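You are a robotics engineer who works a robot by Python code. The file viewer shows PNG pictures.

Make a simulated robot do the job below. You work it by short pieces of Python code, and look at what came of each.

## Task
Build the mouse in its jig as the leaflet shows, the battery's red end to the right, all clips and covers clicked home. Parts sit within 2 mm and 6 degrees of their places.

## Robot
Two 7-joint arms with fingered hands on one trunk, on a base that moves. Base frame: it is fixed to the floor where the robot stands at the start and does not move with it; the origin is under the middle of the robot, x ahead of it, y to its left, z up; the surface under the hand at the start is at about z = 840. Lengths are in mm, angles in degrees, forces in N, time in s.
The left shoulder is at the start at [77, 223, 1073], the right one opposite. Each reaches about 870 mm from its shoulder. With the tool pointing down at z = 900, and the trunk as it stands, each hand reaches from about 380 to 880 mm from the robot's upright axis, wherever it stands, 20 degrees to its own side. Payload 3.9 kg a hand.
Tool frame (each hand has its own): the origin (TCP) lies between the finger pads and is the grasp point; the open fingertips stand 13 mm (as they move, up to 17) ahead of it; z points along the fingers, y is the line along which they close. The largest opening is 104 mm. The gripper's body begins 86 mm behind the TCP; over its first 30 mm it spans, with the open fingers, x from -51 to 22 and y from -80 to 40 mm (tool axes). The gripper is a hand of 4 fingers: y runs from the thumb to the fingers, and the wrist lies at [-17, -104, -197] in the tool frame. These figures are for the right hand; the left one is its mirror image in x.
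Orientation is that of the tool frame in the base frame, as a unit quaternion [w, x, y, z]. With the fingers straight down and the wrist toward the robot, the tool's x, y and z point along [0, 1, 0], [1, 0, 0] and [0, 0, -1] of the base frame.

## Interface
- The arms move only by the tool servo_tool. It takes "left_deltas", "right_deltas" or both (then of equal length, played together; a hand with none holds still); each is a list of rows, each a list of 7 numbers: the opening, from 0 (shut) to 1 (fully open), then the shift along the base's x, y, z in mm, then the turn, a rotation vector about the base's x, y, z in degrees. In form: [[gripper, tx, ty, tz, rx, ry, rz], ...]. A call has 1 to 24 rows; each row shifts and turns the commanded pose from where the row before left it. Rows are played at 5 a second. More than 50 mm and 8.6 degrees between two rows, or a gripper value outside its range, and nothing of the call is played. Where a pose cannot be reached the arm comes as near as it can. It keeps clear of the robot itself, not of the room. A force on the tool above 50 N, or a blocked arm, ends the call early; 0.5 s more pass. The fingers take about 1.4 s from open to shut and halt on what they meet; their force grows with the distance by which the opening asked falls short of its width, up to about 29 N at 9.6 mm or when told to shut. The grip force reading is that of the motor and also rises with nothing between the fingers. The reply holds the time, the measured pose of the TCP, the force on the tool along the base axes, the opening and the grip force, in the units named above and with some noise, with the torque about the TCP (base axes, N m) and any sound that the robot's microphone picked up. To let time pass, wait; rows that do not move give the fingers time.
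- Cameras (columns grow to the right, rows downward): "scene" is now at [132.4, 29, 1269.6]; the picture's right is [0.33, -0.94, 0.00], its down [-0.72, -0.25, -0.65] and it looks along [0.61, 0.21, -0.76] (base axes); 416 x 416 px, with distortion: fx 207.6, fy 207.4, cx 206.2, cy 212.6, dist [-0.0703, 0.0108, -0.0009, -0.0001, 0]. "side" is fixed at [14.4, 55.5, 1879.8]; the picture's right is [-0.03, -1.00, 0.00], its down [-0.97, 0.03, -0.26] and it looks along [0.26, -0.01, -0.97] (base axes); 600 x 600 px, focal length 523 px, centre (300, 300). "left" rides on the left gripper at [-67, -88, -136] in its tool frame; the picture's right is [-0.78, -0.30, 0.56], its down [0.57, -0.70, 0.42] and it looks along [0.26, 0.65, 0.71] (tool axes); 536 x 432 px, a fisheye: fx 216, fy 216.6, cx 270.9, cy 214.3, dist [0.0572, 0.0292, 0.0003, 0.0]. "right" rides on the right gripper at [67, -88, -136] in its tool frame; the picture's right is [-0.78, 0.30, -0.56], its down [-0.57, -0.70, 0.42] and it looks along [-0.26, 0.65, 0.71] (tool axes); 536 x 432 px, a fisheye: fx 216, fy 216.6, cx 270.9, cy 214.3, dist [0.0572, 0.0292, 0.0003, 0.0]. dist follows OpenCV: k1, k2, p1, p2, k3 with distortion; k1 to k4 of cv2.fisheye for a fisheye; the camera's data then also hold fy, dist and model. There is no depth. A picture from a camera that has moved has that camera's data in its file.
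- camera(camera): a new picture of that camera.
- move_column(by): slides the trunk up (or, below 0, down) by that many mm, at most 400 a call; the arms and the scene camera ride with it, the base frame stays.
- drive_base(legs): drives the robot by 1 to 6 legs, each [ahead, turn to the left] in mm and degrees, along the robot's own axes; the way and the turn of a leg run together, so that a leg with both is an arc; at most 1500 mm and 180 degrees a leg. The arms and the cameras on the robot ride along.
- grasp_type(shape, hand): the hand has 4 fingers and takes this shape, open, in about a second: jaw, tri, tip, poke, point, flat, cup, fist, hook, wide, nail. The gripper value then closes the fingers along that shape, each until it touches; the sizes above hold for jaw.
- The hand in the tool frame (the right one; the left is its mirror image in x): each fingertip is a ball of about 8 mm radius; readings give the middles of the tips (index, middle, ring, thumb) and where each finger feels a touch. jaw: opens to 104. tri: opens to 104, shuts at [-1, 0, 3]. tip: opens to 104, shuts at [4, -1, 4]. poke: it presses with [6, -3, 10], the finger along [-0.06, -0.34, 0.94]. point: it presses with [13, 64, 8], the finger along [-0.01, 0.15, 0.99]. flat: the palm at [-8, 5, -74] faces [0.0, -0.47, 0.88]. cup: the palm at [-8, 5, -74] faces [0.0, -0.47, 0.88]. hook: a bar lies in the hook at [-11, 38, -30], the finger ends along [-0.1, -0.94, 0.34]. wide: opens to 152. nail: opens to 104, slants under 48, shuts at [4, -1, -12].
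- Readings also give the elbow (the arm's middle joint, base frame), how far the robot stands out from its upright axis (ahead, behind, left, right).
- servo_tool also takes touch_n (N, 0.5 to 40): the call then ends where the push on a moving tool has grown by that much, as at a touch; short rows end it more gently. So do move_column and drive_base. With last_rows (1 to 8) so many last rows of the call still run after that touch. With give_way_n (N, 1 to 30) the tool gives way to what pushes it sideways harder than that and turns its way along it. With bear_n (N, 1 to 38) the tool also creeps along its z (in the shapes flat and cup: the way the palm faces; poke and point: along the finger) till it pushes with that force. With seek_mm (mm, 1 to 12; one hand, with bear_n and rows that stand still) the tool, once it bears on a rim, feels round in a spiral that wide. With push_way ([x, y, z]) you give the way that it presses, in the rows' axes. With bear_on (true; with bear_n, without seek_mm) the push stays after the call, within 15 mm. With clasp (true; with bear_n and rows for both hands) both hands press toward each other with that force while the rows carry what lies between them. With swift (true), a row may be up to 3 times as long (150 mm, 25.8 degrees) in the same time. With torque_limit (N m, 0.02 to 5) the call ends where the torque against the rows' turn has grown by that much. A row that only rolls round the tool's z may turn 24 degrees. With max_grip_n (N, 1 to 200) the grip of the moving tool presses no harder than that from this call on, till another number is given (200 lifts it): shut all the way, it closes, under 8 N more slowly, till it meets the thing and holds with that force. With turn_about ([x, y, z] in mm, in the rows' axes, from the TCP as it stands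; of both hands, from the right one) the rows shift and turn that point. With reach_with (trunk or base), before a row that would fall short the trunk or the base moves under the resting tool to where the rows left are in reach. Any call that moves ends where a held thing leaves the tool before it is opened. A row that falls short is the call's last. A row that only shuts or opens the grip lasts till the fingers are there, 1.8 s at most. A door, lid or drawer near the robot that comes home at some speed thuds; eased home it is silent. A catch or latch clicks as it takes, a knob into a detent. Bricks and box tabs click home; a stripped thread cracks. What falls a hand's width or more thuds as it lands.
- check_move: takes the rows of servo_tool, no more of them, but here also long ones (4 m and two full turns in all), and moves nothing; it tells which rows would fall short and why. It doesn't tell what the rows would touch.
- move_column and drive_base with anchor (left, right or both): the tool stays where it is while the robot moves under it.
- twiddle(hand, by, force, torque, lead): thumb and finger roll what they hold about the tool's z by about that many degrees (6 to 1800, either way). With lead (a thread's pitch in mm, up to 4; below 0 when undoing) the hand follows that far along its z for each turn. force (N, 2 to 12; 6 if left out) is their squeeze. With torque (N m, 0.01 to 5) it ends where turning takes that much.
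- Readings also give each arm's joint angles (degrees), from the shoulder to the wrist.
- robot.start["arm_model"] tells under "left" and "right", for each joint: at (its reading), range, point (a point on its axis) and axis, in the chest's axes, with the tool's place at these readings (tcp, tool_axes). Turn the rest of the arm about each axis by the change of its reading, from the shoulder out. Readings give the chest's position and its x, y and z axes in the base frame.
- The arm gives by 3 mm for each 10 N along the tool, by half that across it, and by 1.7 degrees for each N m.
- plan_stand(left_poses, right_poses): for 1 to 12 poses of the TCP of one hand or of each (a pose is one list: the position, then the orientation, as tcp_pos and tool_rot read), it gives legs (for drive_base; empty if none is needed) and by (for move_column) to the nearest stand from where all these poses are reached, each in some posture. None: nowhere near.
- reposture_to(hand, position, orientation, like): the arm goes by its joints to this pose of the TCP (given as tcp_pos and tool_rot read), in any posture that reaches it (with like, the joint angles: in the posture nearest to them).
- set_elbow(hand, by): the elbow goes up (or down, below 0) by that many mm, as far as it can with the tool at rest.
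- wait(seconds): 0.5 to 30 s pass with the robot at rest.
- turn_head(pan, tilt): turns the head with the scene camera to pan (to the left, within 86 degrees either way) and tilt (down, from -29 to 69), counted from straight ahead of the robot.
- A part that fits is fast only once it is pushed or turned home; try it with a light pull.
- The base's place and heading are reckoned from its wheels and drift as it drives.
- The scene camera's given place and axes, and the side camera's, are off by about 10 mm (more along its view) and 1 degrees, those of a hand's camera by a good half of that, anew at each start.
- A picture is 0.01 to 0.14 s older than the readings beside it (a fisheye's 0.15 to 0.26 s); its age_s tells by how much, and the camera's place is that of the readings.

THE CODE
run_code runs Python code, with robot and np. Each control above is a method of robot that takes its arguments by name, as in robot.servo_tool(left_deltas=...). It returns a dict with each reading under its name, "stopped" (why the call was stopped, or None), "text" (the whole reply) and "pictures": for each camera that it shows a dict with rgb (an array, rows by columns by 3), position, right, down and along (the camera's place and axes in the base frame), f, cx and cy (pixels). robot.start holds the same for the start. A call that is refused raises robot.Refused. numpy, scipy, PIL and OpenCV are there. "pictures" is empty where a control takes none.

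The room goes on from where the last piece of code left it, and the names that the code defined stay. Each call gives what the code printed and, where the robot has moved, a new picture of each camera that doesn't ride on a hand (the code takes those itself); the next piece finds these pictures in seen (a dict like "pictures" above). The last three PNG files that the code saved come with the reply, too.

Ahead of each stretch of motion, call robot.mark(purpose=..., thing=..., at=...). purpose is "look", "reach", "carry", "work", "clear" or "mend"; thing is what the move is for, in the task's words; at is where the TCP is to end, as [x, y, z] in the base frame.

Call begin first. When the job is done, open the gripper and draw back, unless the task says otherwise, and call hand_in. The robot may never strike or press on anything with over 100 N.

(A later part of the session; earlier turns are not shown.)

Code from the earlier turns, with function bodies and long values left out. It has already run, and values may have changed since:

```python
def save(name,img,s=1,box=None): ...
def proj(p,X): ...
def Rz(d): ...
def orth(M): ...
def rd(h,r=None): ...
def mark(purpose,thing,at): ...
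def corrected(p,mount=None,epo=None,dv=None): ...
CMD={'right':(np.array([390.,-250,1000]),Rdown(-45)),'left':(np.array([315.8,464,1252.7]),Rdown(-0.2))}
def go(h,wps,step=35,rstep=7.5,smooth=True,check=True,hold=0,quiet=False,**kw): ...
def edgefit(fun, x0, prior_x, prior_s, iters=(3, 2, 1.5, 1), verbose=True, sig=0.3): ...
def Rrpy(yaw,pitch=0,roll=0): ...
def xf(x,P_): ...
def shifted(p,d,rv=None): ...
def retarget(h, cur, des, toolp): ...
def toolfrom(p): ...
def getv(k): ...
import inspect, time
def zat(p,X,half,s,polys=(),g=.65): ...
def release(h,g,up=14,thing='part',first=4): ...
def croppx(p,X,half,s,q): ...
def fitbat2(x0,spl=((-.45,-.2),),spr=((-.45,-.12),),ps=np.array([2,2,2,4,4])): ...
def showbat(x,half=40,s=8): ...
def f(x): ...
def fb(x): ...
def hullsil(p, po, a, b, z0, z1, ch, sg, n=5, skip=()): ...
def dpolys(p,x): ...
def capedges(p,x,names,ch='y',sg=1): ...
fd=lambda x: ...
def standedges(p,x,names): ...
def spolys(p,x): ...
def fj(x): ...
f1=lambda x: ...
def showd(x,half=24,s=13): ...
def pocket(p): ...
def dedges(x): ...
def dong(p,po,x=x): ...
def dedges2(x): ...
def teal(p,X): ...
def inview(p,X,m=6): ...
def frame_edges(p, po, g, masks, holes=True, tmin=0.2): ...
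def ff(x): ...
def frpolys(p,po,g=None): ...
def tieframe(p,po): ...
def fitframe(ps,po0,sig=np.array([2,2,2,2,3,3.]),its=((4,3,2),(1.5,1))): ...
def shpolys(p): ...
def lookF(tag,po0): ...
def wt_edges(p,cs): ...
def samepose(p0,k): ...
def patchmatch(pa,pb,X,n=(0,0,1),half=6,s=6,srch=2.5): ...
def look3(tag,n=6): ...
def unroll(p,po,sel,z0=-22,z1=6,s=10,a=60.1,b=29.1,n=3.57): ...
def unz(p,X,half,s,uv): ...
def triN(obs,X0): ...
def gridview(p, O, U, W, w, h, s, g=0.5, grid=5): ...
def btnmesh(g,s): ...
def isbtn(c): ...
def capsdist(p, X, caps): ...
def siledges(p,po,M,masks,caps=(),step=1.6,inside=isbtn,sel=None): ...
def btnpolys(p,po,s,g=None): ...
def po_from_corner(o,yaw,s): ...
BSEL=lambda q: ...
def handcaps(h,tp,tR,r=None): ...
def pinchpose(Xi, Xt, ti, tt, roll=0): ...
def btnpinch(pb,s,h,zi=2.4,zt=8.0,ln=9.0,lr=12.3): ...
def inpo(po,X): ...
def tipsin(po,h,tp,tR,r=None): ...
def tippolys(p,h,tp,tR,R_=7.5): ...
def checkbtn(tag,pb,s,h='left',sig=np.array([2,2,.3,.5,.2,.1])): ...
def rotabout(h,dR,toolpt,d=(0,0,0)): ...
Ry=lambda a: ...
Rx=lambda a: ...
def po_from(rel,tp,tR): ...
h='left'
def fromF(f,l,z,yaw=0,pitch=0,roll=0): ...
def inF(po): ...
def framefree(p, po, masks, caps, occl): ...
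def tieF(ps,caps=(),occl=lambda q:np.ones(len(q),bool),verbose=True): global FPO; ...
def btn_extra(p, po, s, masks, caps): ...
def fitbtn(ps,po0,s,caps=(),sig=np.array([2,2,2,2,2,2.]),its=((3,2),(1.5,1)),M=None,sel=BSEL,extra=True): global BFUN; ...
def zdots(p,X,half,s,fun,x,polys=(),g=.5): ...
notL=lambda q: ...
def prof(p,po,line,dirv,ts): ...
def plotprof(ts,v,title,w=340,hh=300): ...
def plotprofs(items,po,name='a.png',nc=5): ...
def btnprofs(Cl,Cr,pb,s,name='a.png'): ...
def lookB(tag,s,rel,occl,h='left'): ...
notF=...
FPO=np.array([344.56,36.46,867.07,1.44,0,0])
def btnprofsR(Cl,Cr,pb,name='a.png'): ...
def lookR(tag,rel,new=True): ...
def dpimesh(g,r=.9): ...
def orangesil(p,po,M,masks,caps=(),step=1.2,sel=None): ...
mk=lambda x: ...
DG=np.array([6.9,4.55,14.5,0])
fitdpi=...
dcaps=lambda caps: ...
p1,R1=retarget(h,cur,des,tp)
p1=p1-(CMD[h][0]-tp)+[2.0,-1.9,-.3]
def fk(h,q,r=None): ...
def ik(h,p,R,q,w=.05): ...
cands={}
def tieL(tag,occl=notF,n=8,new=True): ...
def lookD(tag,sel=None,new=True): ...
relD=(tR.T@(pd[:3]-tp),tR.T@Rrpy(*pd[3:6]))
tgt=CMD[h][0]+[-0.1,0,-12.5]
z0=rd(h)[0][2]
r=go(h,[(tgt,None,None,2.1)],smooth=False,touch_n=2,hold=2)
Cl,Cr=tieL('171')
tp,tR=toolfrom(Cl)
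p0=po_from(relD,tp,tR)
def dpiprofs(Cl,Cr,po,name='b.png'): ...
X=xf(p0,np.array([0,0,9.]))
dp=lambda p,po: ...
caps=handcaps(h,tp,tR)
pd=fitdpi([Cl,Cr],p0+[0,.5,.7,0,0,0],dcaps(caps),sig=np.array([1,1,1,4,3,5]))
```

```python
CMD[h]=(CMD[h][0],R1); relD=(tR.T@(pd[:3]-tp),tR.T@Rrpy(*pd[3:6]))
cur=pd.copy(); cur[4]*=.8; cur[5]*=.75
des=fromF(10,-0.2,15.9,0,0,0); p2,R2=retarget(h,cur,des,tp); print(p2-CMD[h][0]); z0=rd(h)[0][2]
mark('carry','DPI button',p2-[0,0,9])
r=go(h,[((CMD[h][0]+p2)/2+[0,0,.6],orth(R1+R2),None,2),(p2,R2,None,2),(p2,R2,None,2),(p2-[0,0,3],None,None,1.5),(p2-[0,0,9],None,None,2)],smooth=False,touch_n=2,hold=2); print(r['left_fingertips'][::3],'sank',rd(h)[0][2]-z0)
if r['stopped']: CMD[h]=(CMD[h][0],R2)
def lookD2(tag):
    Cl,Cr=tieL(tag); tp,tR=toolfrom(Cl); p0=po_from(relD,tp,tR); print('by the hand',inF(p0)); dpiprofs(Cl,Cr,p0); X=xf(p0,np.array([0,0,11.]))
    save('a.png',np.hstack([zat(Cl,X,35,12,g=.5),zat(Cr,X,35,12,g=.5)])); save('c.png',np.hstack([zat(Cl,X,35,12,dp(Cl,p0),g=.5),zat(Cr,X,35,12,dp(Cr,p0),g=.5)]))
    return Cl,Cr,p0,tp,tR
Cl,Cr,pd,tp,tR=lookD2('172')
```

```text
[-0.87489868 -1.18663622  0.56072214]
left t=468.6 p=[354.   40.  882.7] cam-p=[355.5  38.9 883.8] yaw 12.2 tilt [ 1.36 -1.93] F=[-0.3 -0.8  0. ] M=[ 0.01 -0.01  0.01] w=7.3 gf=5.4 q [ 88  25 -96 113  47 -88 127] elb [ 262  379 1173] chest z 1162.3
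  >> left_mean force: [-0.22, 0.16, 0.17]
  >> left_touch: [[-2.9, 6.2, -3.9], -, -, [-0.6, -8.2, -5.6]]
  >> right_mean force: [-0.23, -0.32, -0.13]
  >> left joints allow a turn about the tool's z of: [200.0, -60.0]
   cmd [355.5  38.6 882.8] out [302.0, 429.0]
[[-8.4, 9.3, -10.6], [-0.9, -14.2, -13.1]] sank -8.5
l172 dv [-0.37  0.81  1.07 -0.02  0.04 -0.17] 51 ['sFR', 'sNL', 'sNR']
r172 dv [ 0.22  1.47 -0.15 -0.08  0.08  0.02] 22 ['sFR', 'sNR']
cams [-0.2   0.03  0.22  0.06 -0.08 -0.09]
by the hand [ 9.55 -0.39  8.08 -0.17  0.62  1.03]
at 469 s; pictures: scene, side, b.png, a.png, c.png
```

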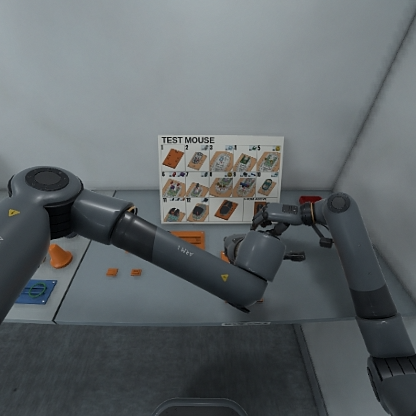

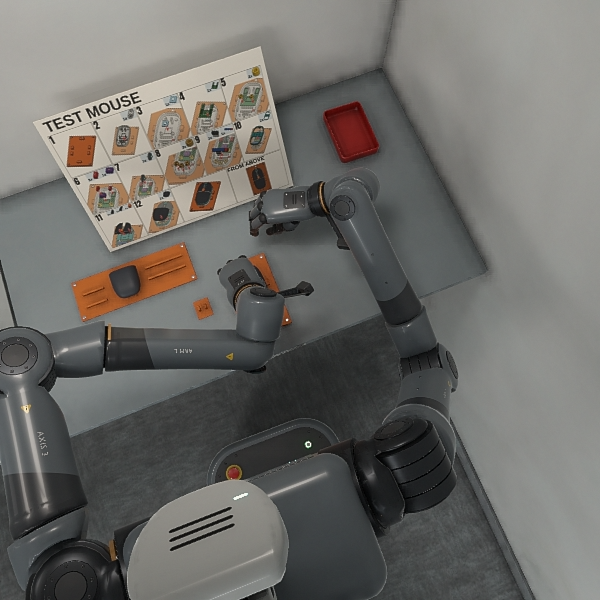

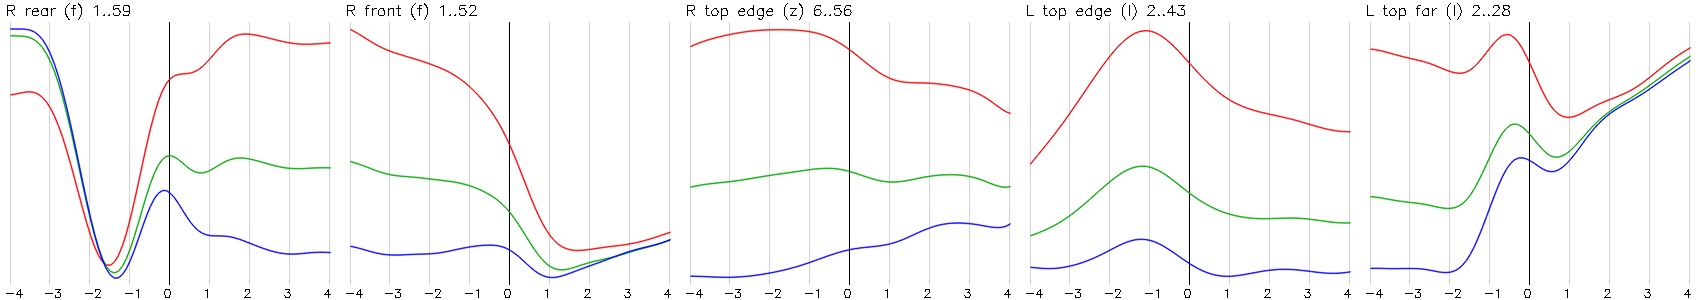

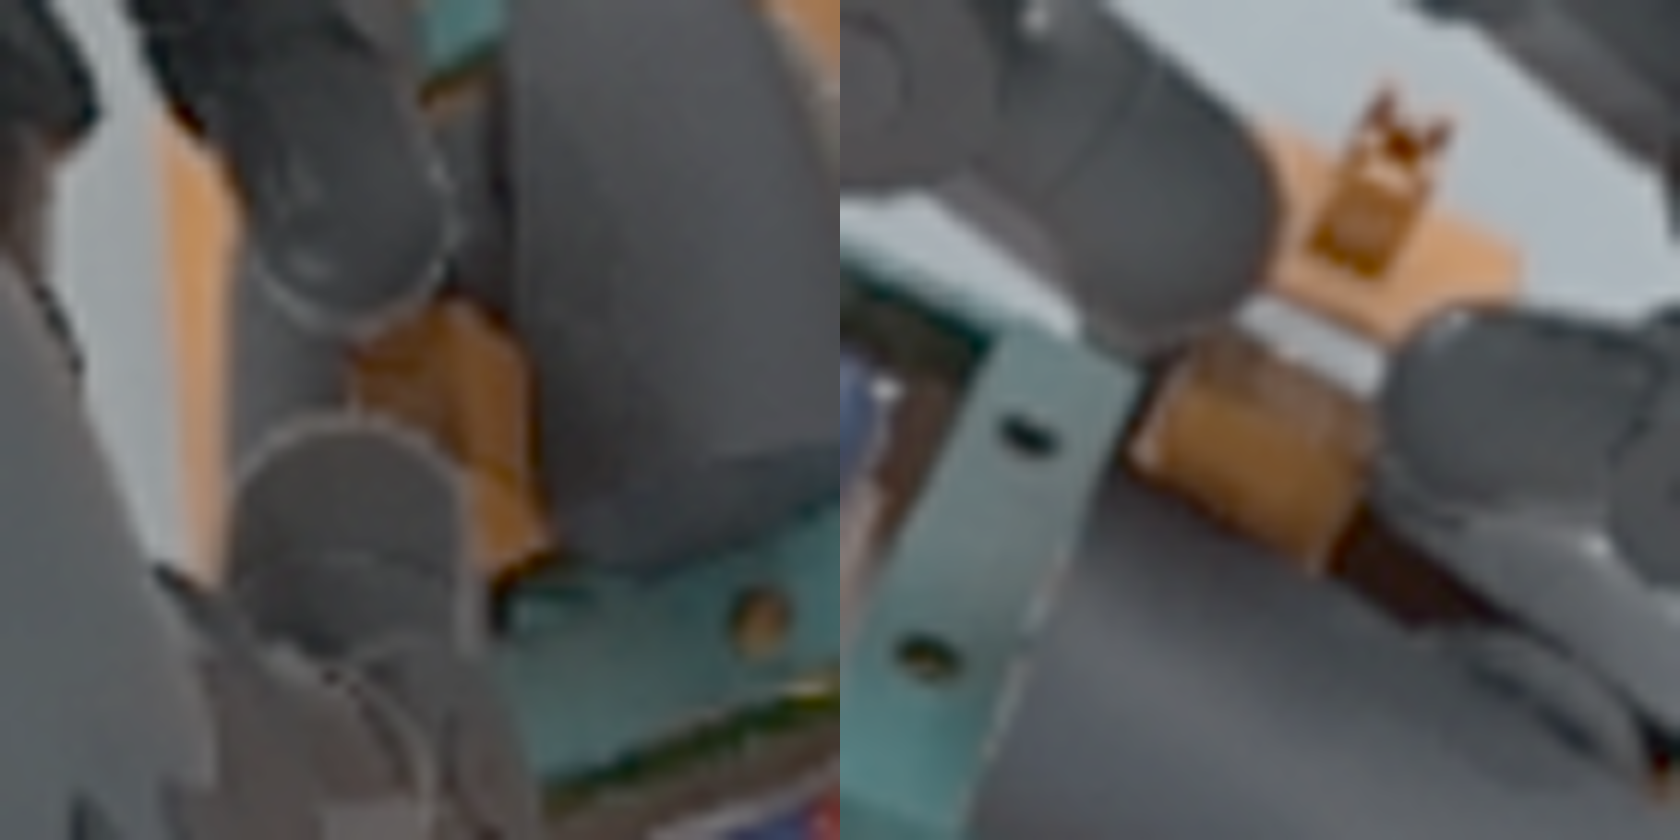

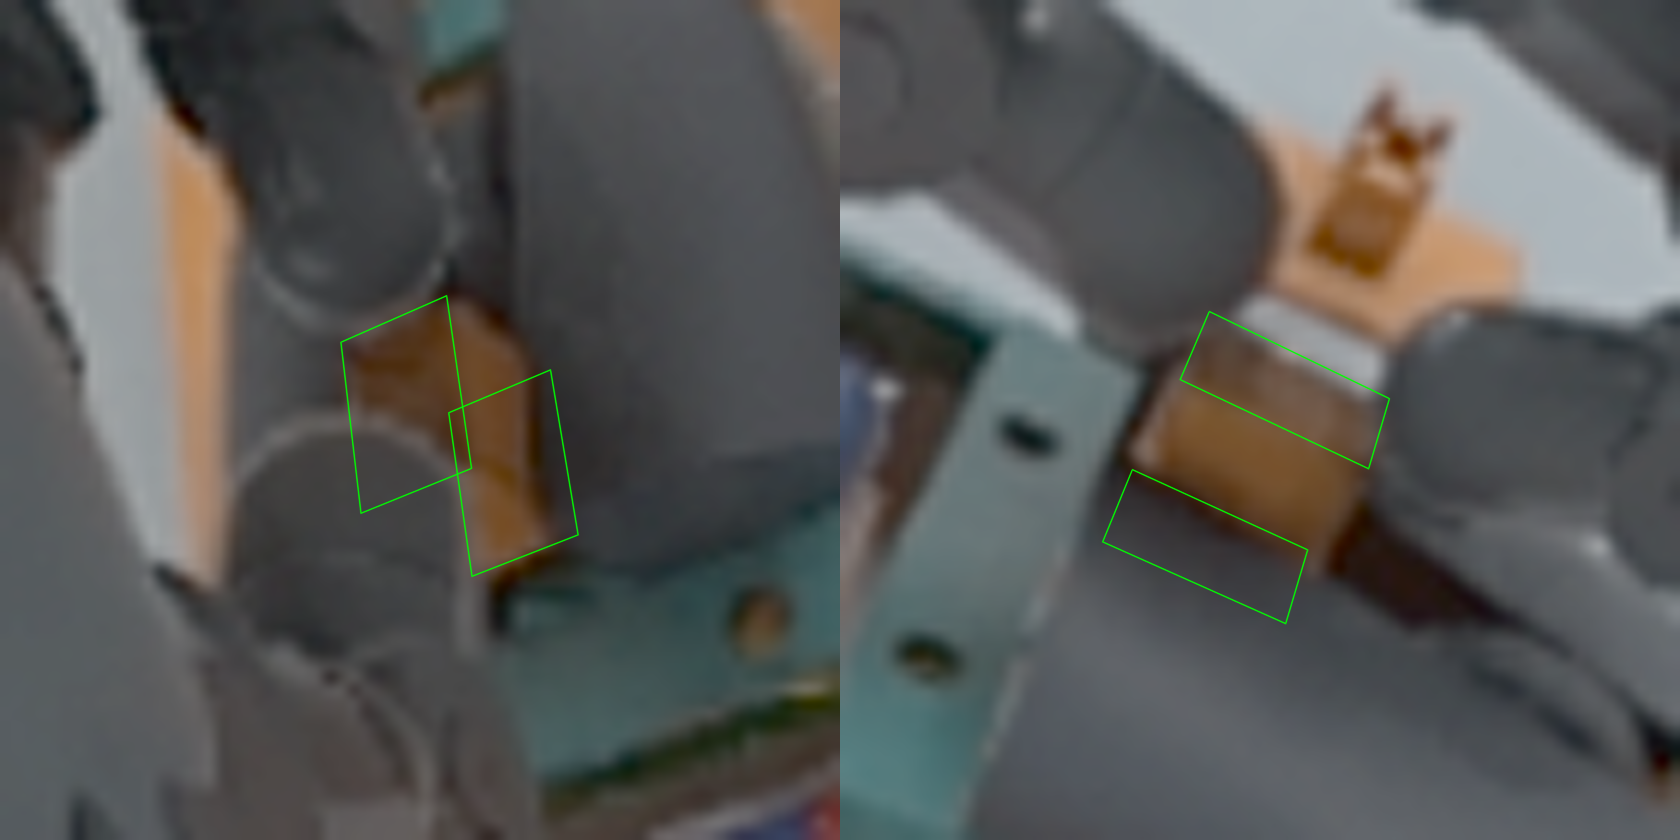

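```python
p2=CMD[h][0]+Rz(FPO[3])@np.array([0.55,0.2,0]); z0=rd(h)[0][2]
mark('carry','DPI button',p2-[0,0,7.5])
r=go(h,[(p2-[0,0,1.5],None,None,2),(p2-[0,0,10],None,None,1.25)],smooth=False,touch_n=2.5); print(r['left_fingertips'][::3],'sank',rd(h)[0][2]-z0)
if r['stopped']: CMD[h]=(np.r_[p2[:2],CMD[h][0][2]],R2)
time.sleep(.3); Cl,Cr,pd,tp,tR=lookD2('173')
```

```text
left t=470.5 p=[356.6  40.7 878.2] cam-p=[357.3  41.2 879. ] yaw 12.1 tilt [ 1.43 -1.85] F=[-0.2 -0.3  0.8] M=[-0.01  0.03  0.01] w=7.4 gf=4.5 q [ 88  25 -96 113  47 -88 127] elb [ 263  379 1168] chest z 1162.2
  >> left_touch: [[-4.1, 6.9, -5.0], -, -, [0.7, -8.4, -5.4]]
  >> left joints allow a turn about the tool's z of: [200.0, -60.0]
  >> stopped in row 7 (left hand): the force on the tool changed by as much as was asked; the commanded pose now lies on the row's line, as far along as the tool got
  STOPPED: stopped in row 7 (left hand): the force on the tool changed by as much as was asked; the commanded pose now lies on the row's line, as far along as the tool got
   cmd [356.6  40.7 878.2] out [302.0, 429.0]
[[-7.5, 11.3, -11.8], [-0.9, -14.2, -13.1]] sank -4.5
l173 dv [-0.42 -0.28  0.25 -0.08  0.1  -0.1 ] 50 ['sFR', 'sNL', 'sNR']
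r173 dv [ 0.29  1.44 -0.33 -0.09  0.08  0.02] 22 ['sFR', 'sNR']
cams [-1.   -0.09  0.17 -0.68 -0.26 -0.12]
by the hand [10.32  0.65  2.25 -0.2   0.6   1.05]
at 470 s; pictures: scene, side, b.png, a.png, c.png
```

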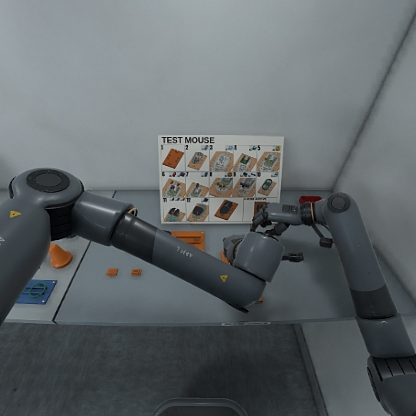

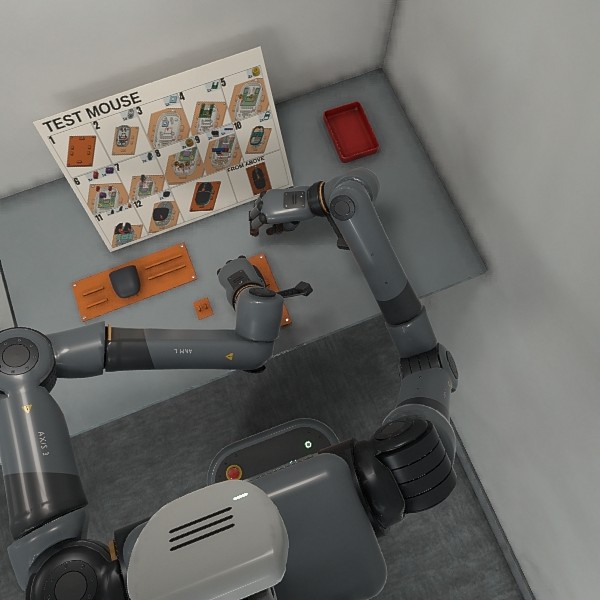

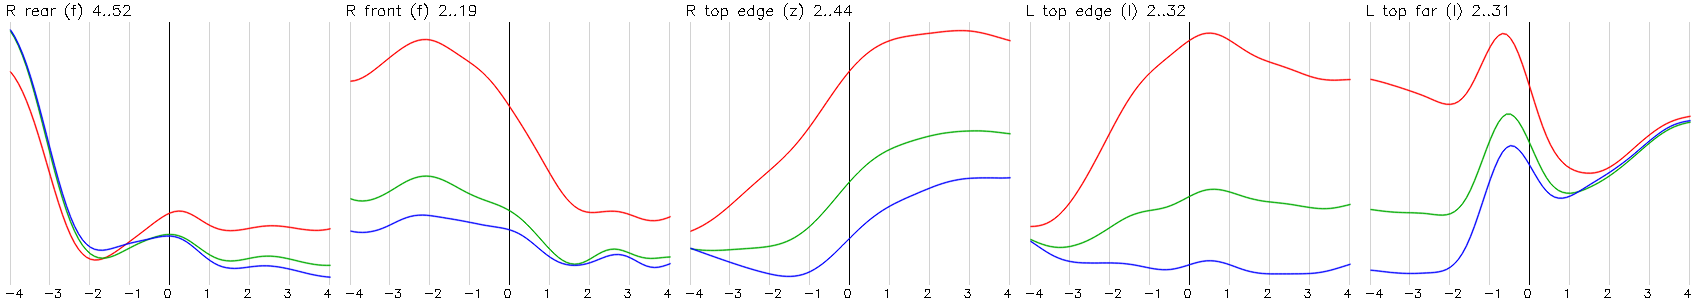

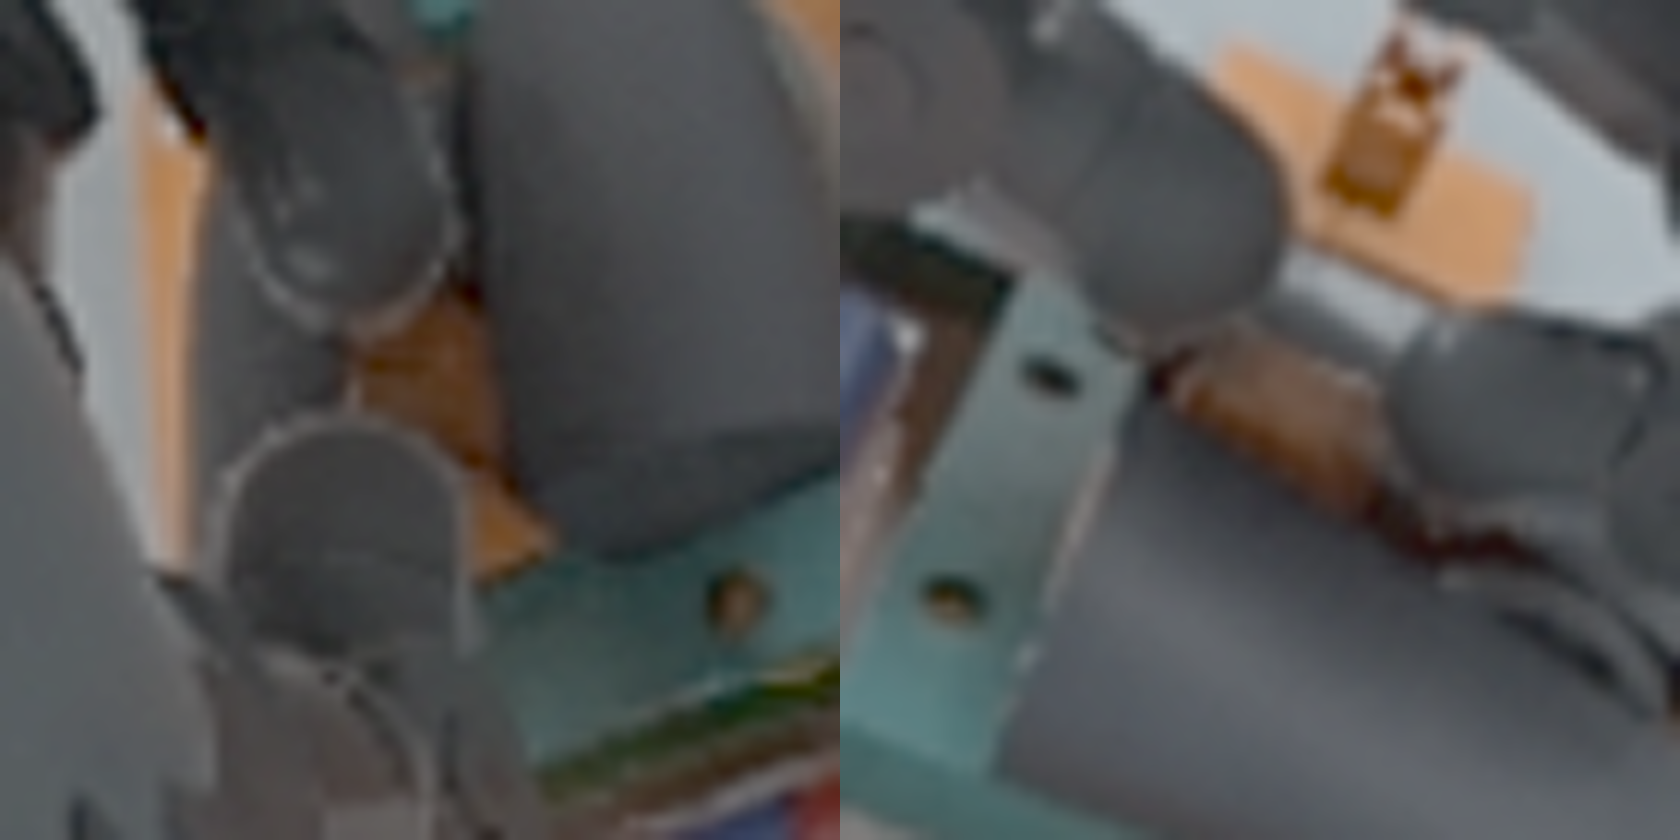

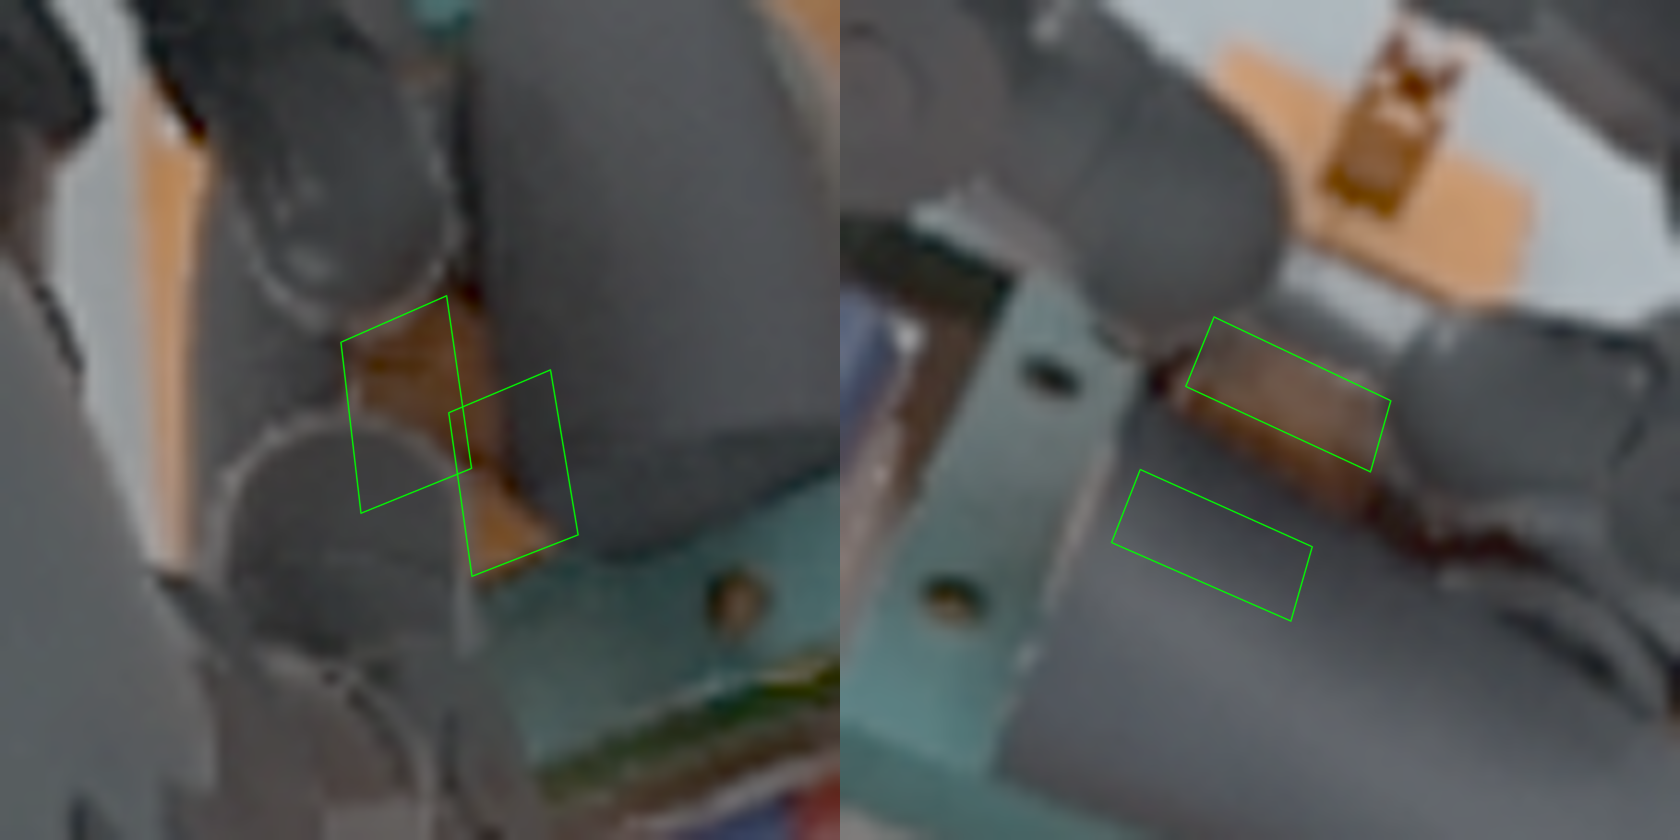

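```python
CMD[h]=(np.r_[p2[:2],878.4],R2)
c=release('left',.15,up=10,thing='DPI button',first=3); time.sleep(.3)
ps=look3('174',10); tp,tR=toolfrom(ps[0]); caps=handcaps(h,tp,tR); Cl,Cr=tieF(ps,caps,notF); tp,tR=toolfrom(Cl)
p0=fromF(10,0,0); dpiprofs(Cl,Cr,p0); X=xf(p0,np.array([0,0,11.])); print(tipsin(FPO,h,tp,tR))
save('a.png',np.hstack([zat(Cl,X,35,12,g=.5),zat(Cr,X,35,12,g=.5)])); save('c.png',np.hstack([zat(Cl,X,35,12,dp(Cl,p0),g=.5),zat(Cr,X,35,12,dp(Cr,p0),g=.5)]))
```

```text
left t=472.2 p=[355.1  40.1 886.7] cam-p=[355.9  40.  886.9] yaw 12.0 tilt [ 1.45 -1.92] F=[0.3 1.1 0. ] M=[-0.01  0.03  0.  ] w=15.9 gf=0.0 q [ 88  26 -95 114  48 -89 126] elb [ 263  378 1174] chest z 1162.2
  >> left joints allow a turn about the tool's z of: [90.0, -60.0]
l174 dv [ 0.12  0.71  1.19 -0.06  0.07 -0.04] 51 ['sFR', 'sNL', 'sNR']
r174 dv [ 0.21  1.47 -0.12 -0.08  0.08  0.02] 22 ['sFR', 'sNR']
tie [[-0.97, -0.29, 0.42], [-0.8, -0.06, -0.32]] [16, 18, 31, 8, 19, 28, 26, 8, 8] FPO [345.44  36.62 867.07   1.47]
[[26.  -1.6 33. ]
 [-5.6  0.  33.8]]
at 472 s; pictures: scene, side, b.png, a.png, c.png
```

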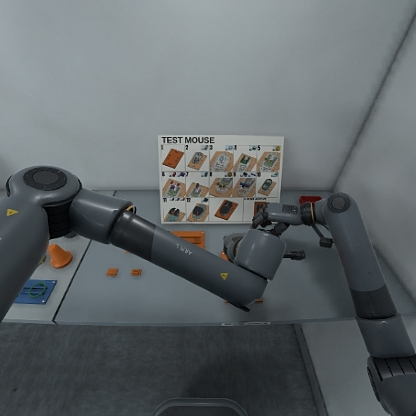

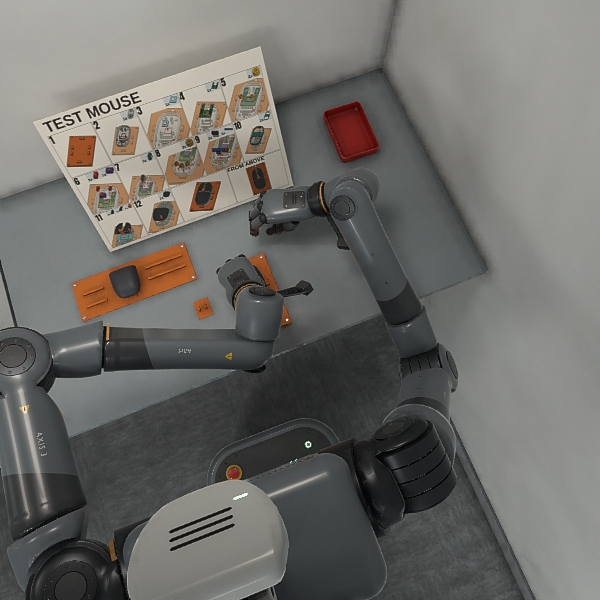

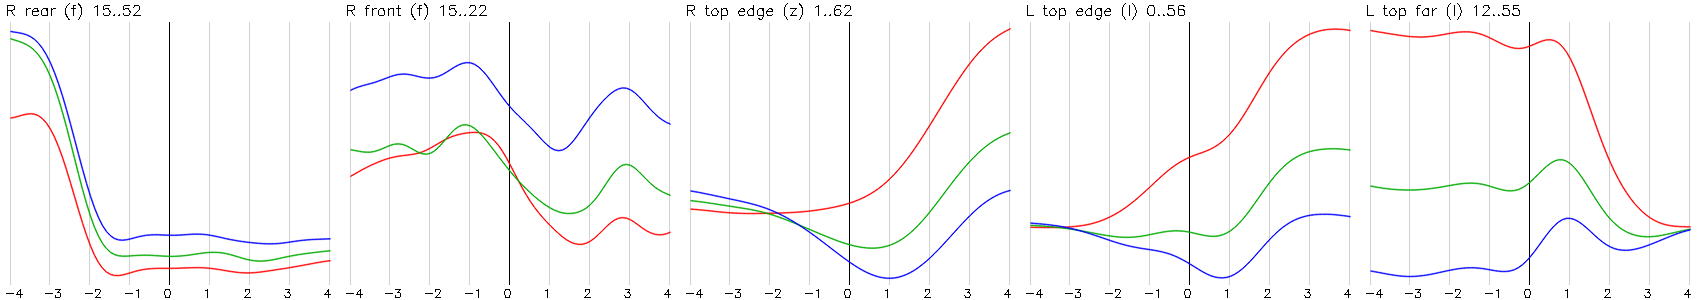

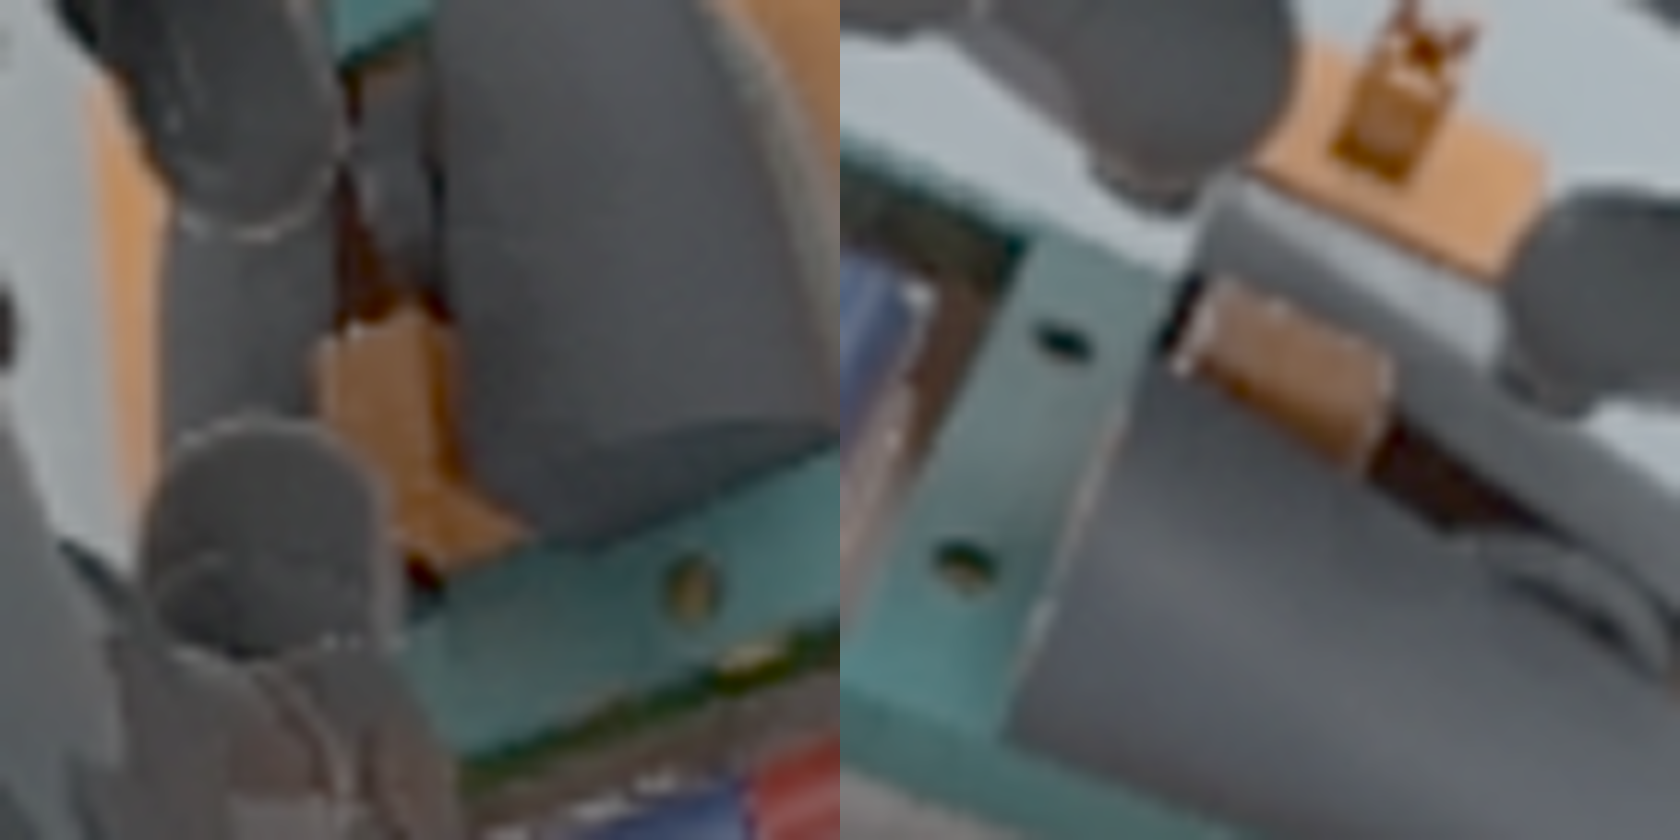

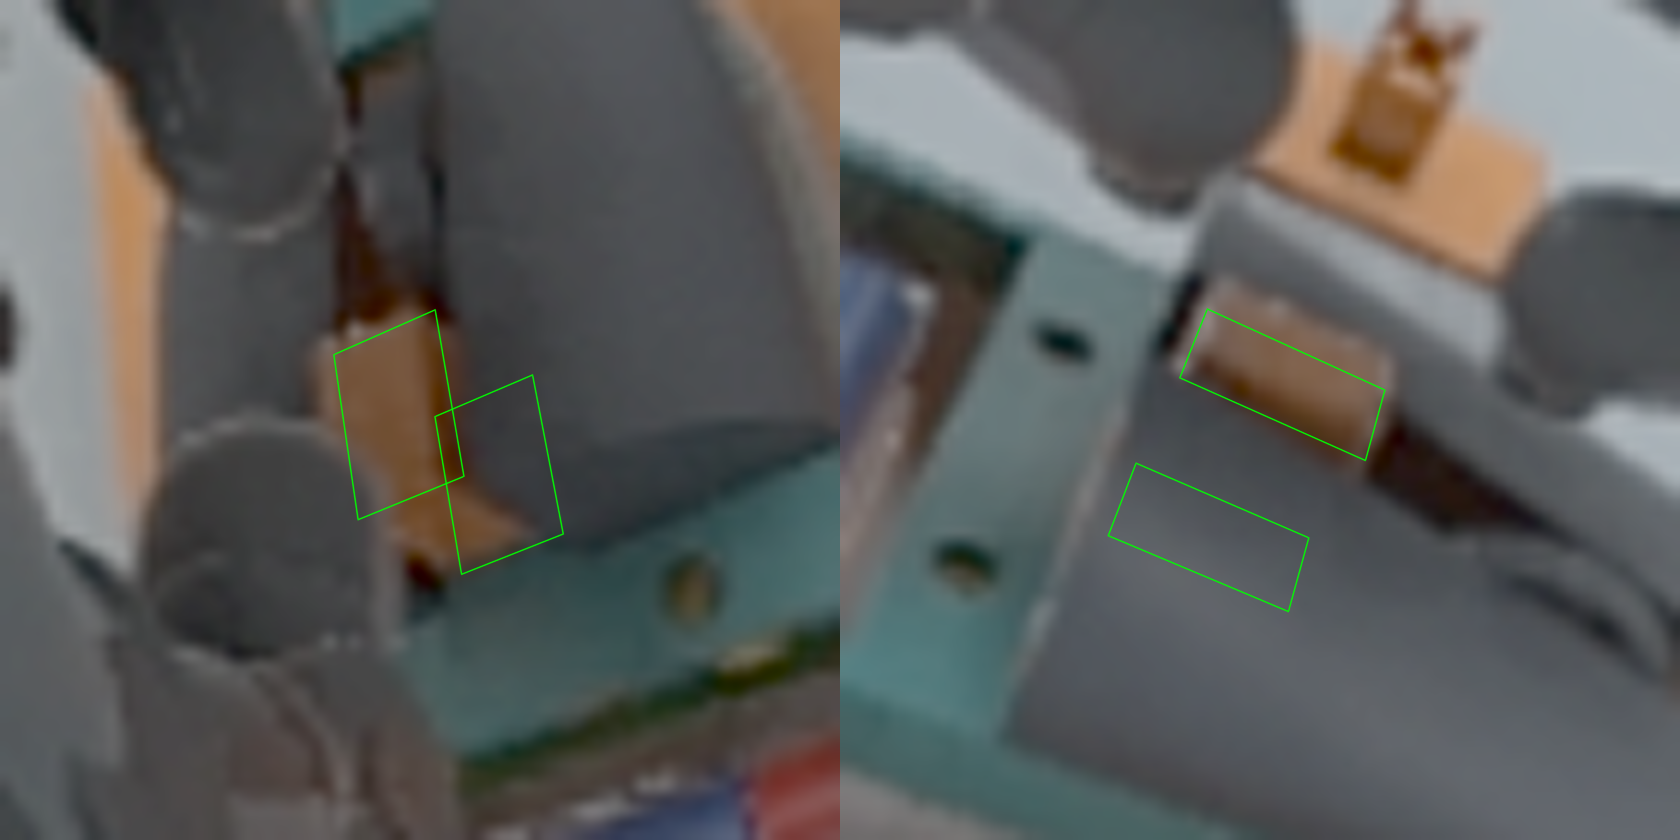

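```python
p2=CMD[h][0]+Rz(FPO[3])@np.array([15.3,0.1,-5.5]); z0=rd(h)[0][2]
mark('work','DPI button',p2-[0,0,5])
r=go(h,[(p2+[-4,0,3],None,None,8),(p2,None,None,5)],hold=2)
Cl,Cr=tieL('175'); tp,tR=toolfrom(Cl); T_=tipsin(FPO,h,tp,tR); print(T_)
save('a.png',np.hstack([zat(Cl,X,35,12,tippolys(Cl,h,tp,tR),g=.5),zat(Cr,X,35,12,tippolys(Cr,h,tp,tR),g=.5)]))
p2=CMD[h][0]+Rz(FPO[3])@np.array([np.clip(9.5-T_[1,0],-1.5,1.5)*.8,np.clip(-0.1-T_[1,1],-2,2)*.9,0]); print(p2-CMD[h][0]); z0=rd(h)[0][2]
r=go(h,[(p2-[0,0,1],None,None,2),(p2-[0,0,9],None,None,1.0)],smooth=False,touch_n=6); print(r['left_fingertips'][::3],'sank',rd(h)[0][2]-z0)
if r['stopped']: CMD[h]=(np.r_[p2[:2],CMD[h][0][2]],R2)
time.sleep(.3); Cl,Cr=tieL('176'); tp,tR=toolfrom(Cl); print(tipsin(FPO,h,tp,tR)); dpiprofs(Cl,Cr,p0)
if 'left_touch' in r: print([np.round(inpo(FPO,tp+tR@np.array(t)),1) for t in r['left_touch'] if t is not None and len(t)==3])
save('c.png',np.hstack([zat(Cl,X,35,12,dp(Cl,p0),g=.5),zat(Cr,X,35,12,dp(Cr,p0),g=.5)]))
```

```text
left t=473.6 p=[369.9  40.5 882.9] cam-p=[370.1  39.8 883.9] yaw 12.1 tilt [ 1.39 -1.97] F=[ 0.1  0.1 -0.7] M=[-0.05  0.02  0.01] w=16.0 gf=0.1 q [ 88  26 -95 111  47 -87 124] elb [ 263  383 1174] chest z 1162.3
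  >> left_mean force: [-0.3, 0.3, -0.37]
  >> right_mean force: [-0.26, -0.21, -0.43]
  >> left joints allow a turn about the tool's z of: [90.0, -70.0]
   cmd [371.3  39.3 882.9] out [303.0, 429.0]
l175 dv [ 0.54  1.38  0.57  0.02  0.09 -0.13] 50 ['sFR', 'sNL', 'sNR']
r175 dv [ 0.22  1.38 -0.26 -0.08  0.08  0.02] 22 ['sFR', 'sNR']
cams [ 0.05 -0.02  0.17  0.1  -0.12 -0.15]
[[40.  -1.6 30. ]
 [ 9.3  0.3 30. ]]
[ 0.16918574 -0.35577547  0.        ]
left t=475.6 p=[370.8  39.7 877.6] cam-p=[371.8  39.5 879. ] yaw 12.1 tilt [ 1.4  -2.03] F=[0.3 0.5 3.6] M=[ 0.02  0.05 -0.01] w=16.3 gf=0.1 q [ 87  25 -96 110  46 -87 125] elb [ 264  378 1167] chest z 1162.3
  >> left_touch: [-, -, -, [-1.0, -15.5, -4.7]]
  >> left joints allow a turn about the tool's z of: [210.0, -70.0]
  >> heard: snap
   cmd [371.5  38.9 873.9] out [302.0, 429.0]
[[-8.4, 13.7, -12.0], [0.4, -16.2, -14.6]] sank -5.2999999999999545
l176 dv [-0.56  0.56  0.    0.01  0.08 -0.12] 50 ['sFL', 'sFR', 'sNL', 'sNR']
r176 dv [ 0.26  1.29 -0.35 -0.07  0.09  0.01] 22 ['sFR', 'sNR']
cams [-0.02 -0.11  0.23  0.11 -0.02 -0.22]
[[40.6 -2.8 24.6]
 [ 9.5  0.5 26.4]]
[array([10.7, -1.1, 16.6])]
at 476 s; pictures: scene, side, a.png, b.png, c.png
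```

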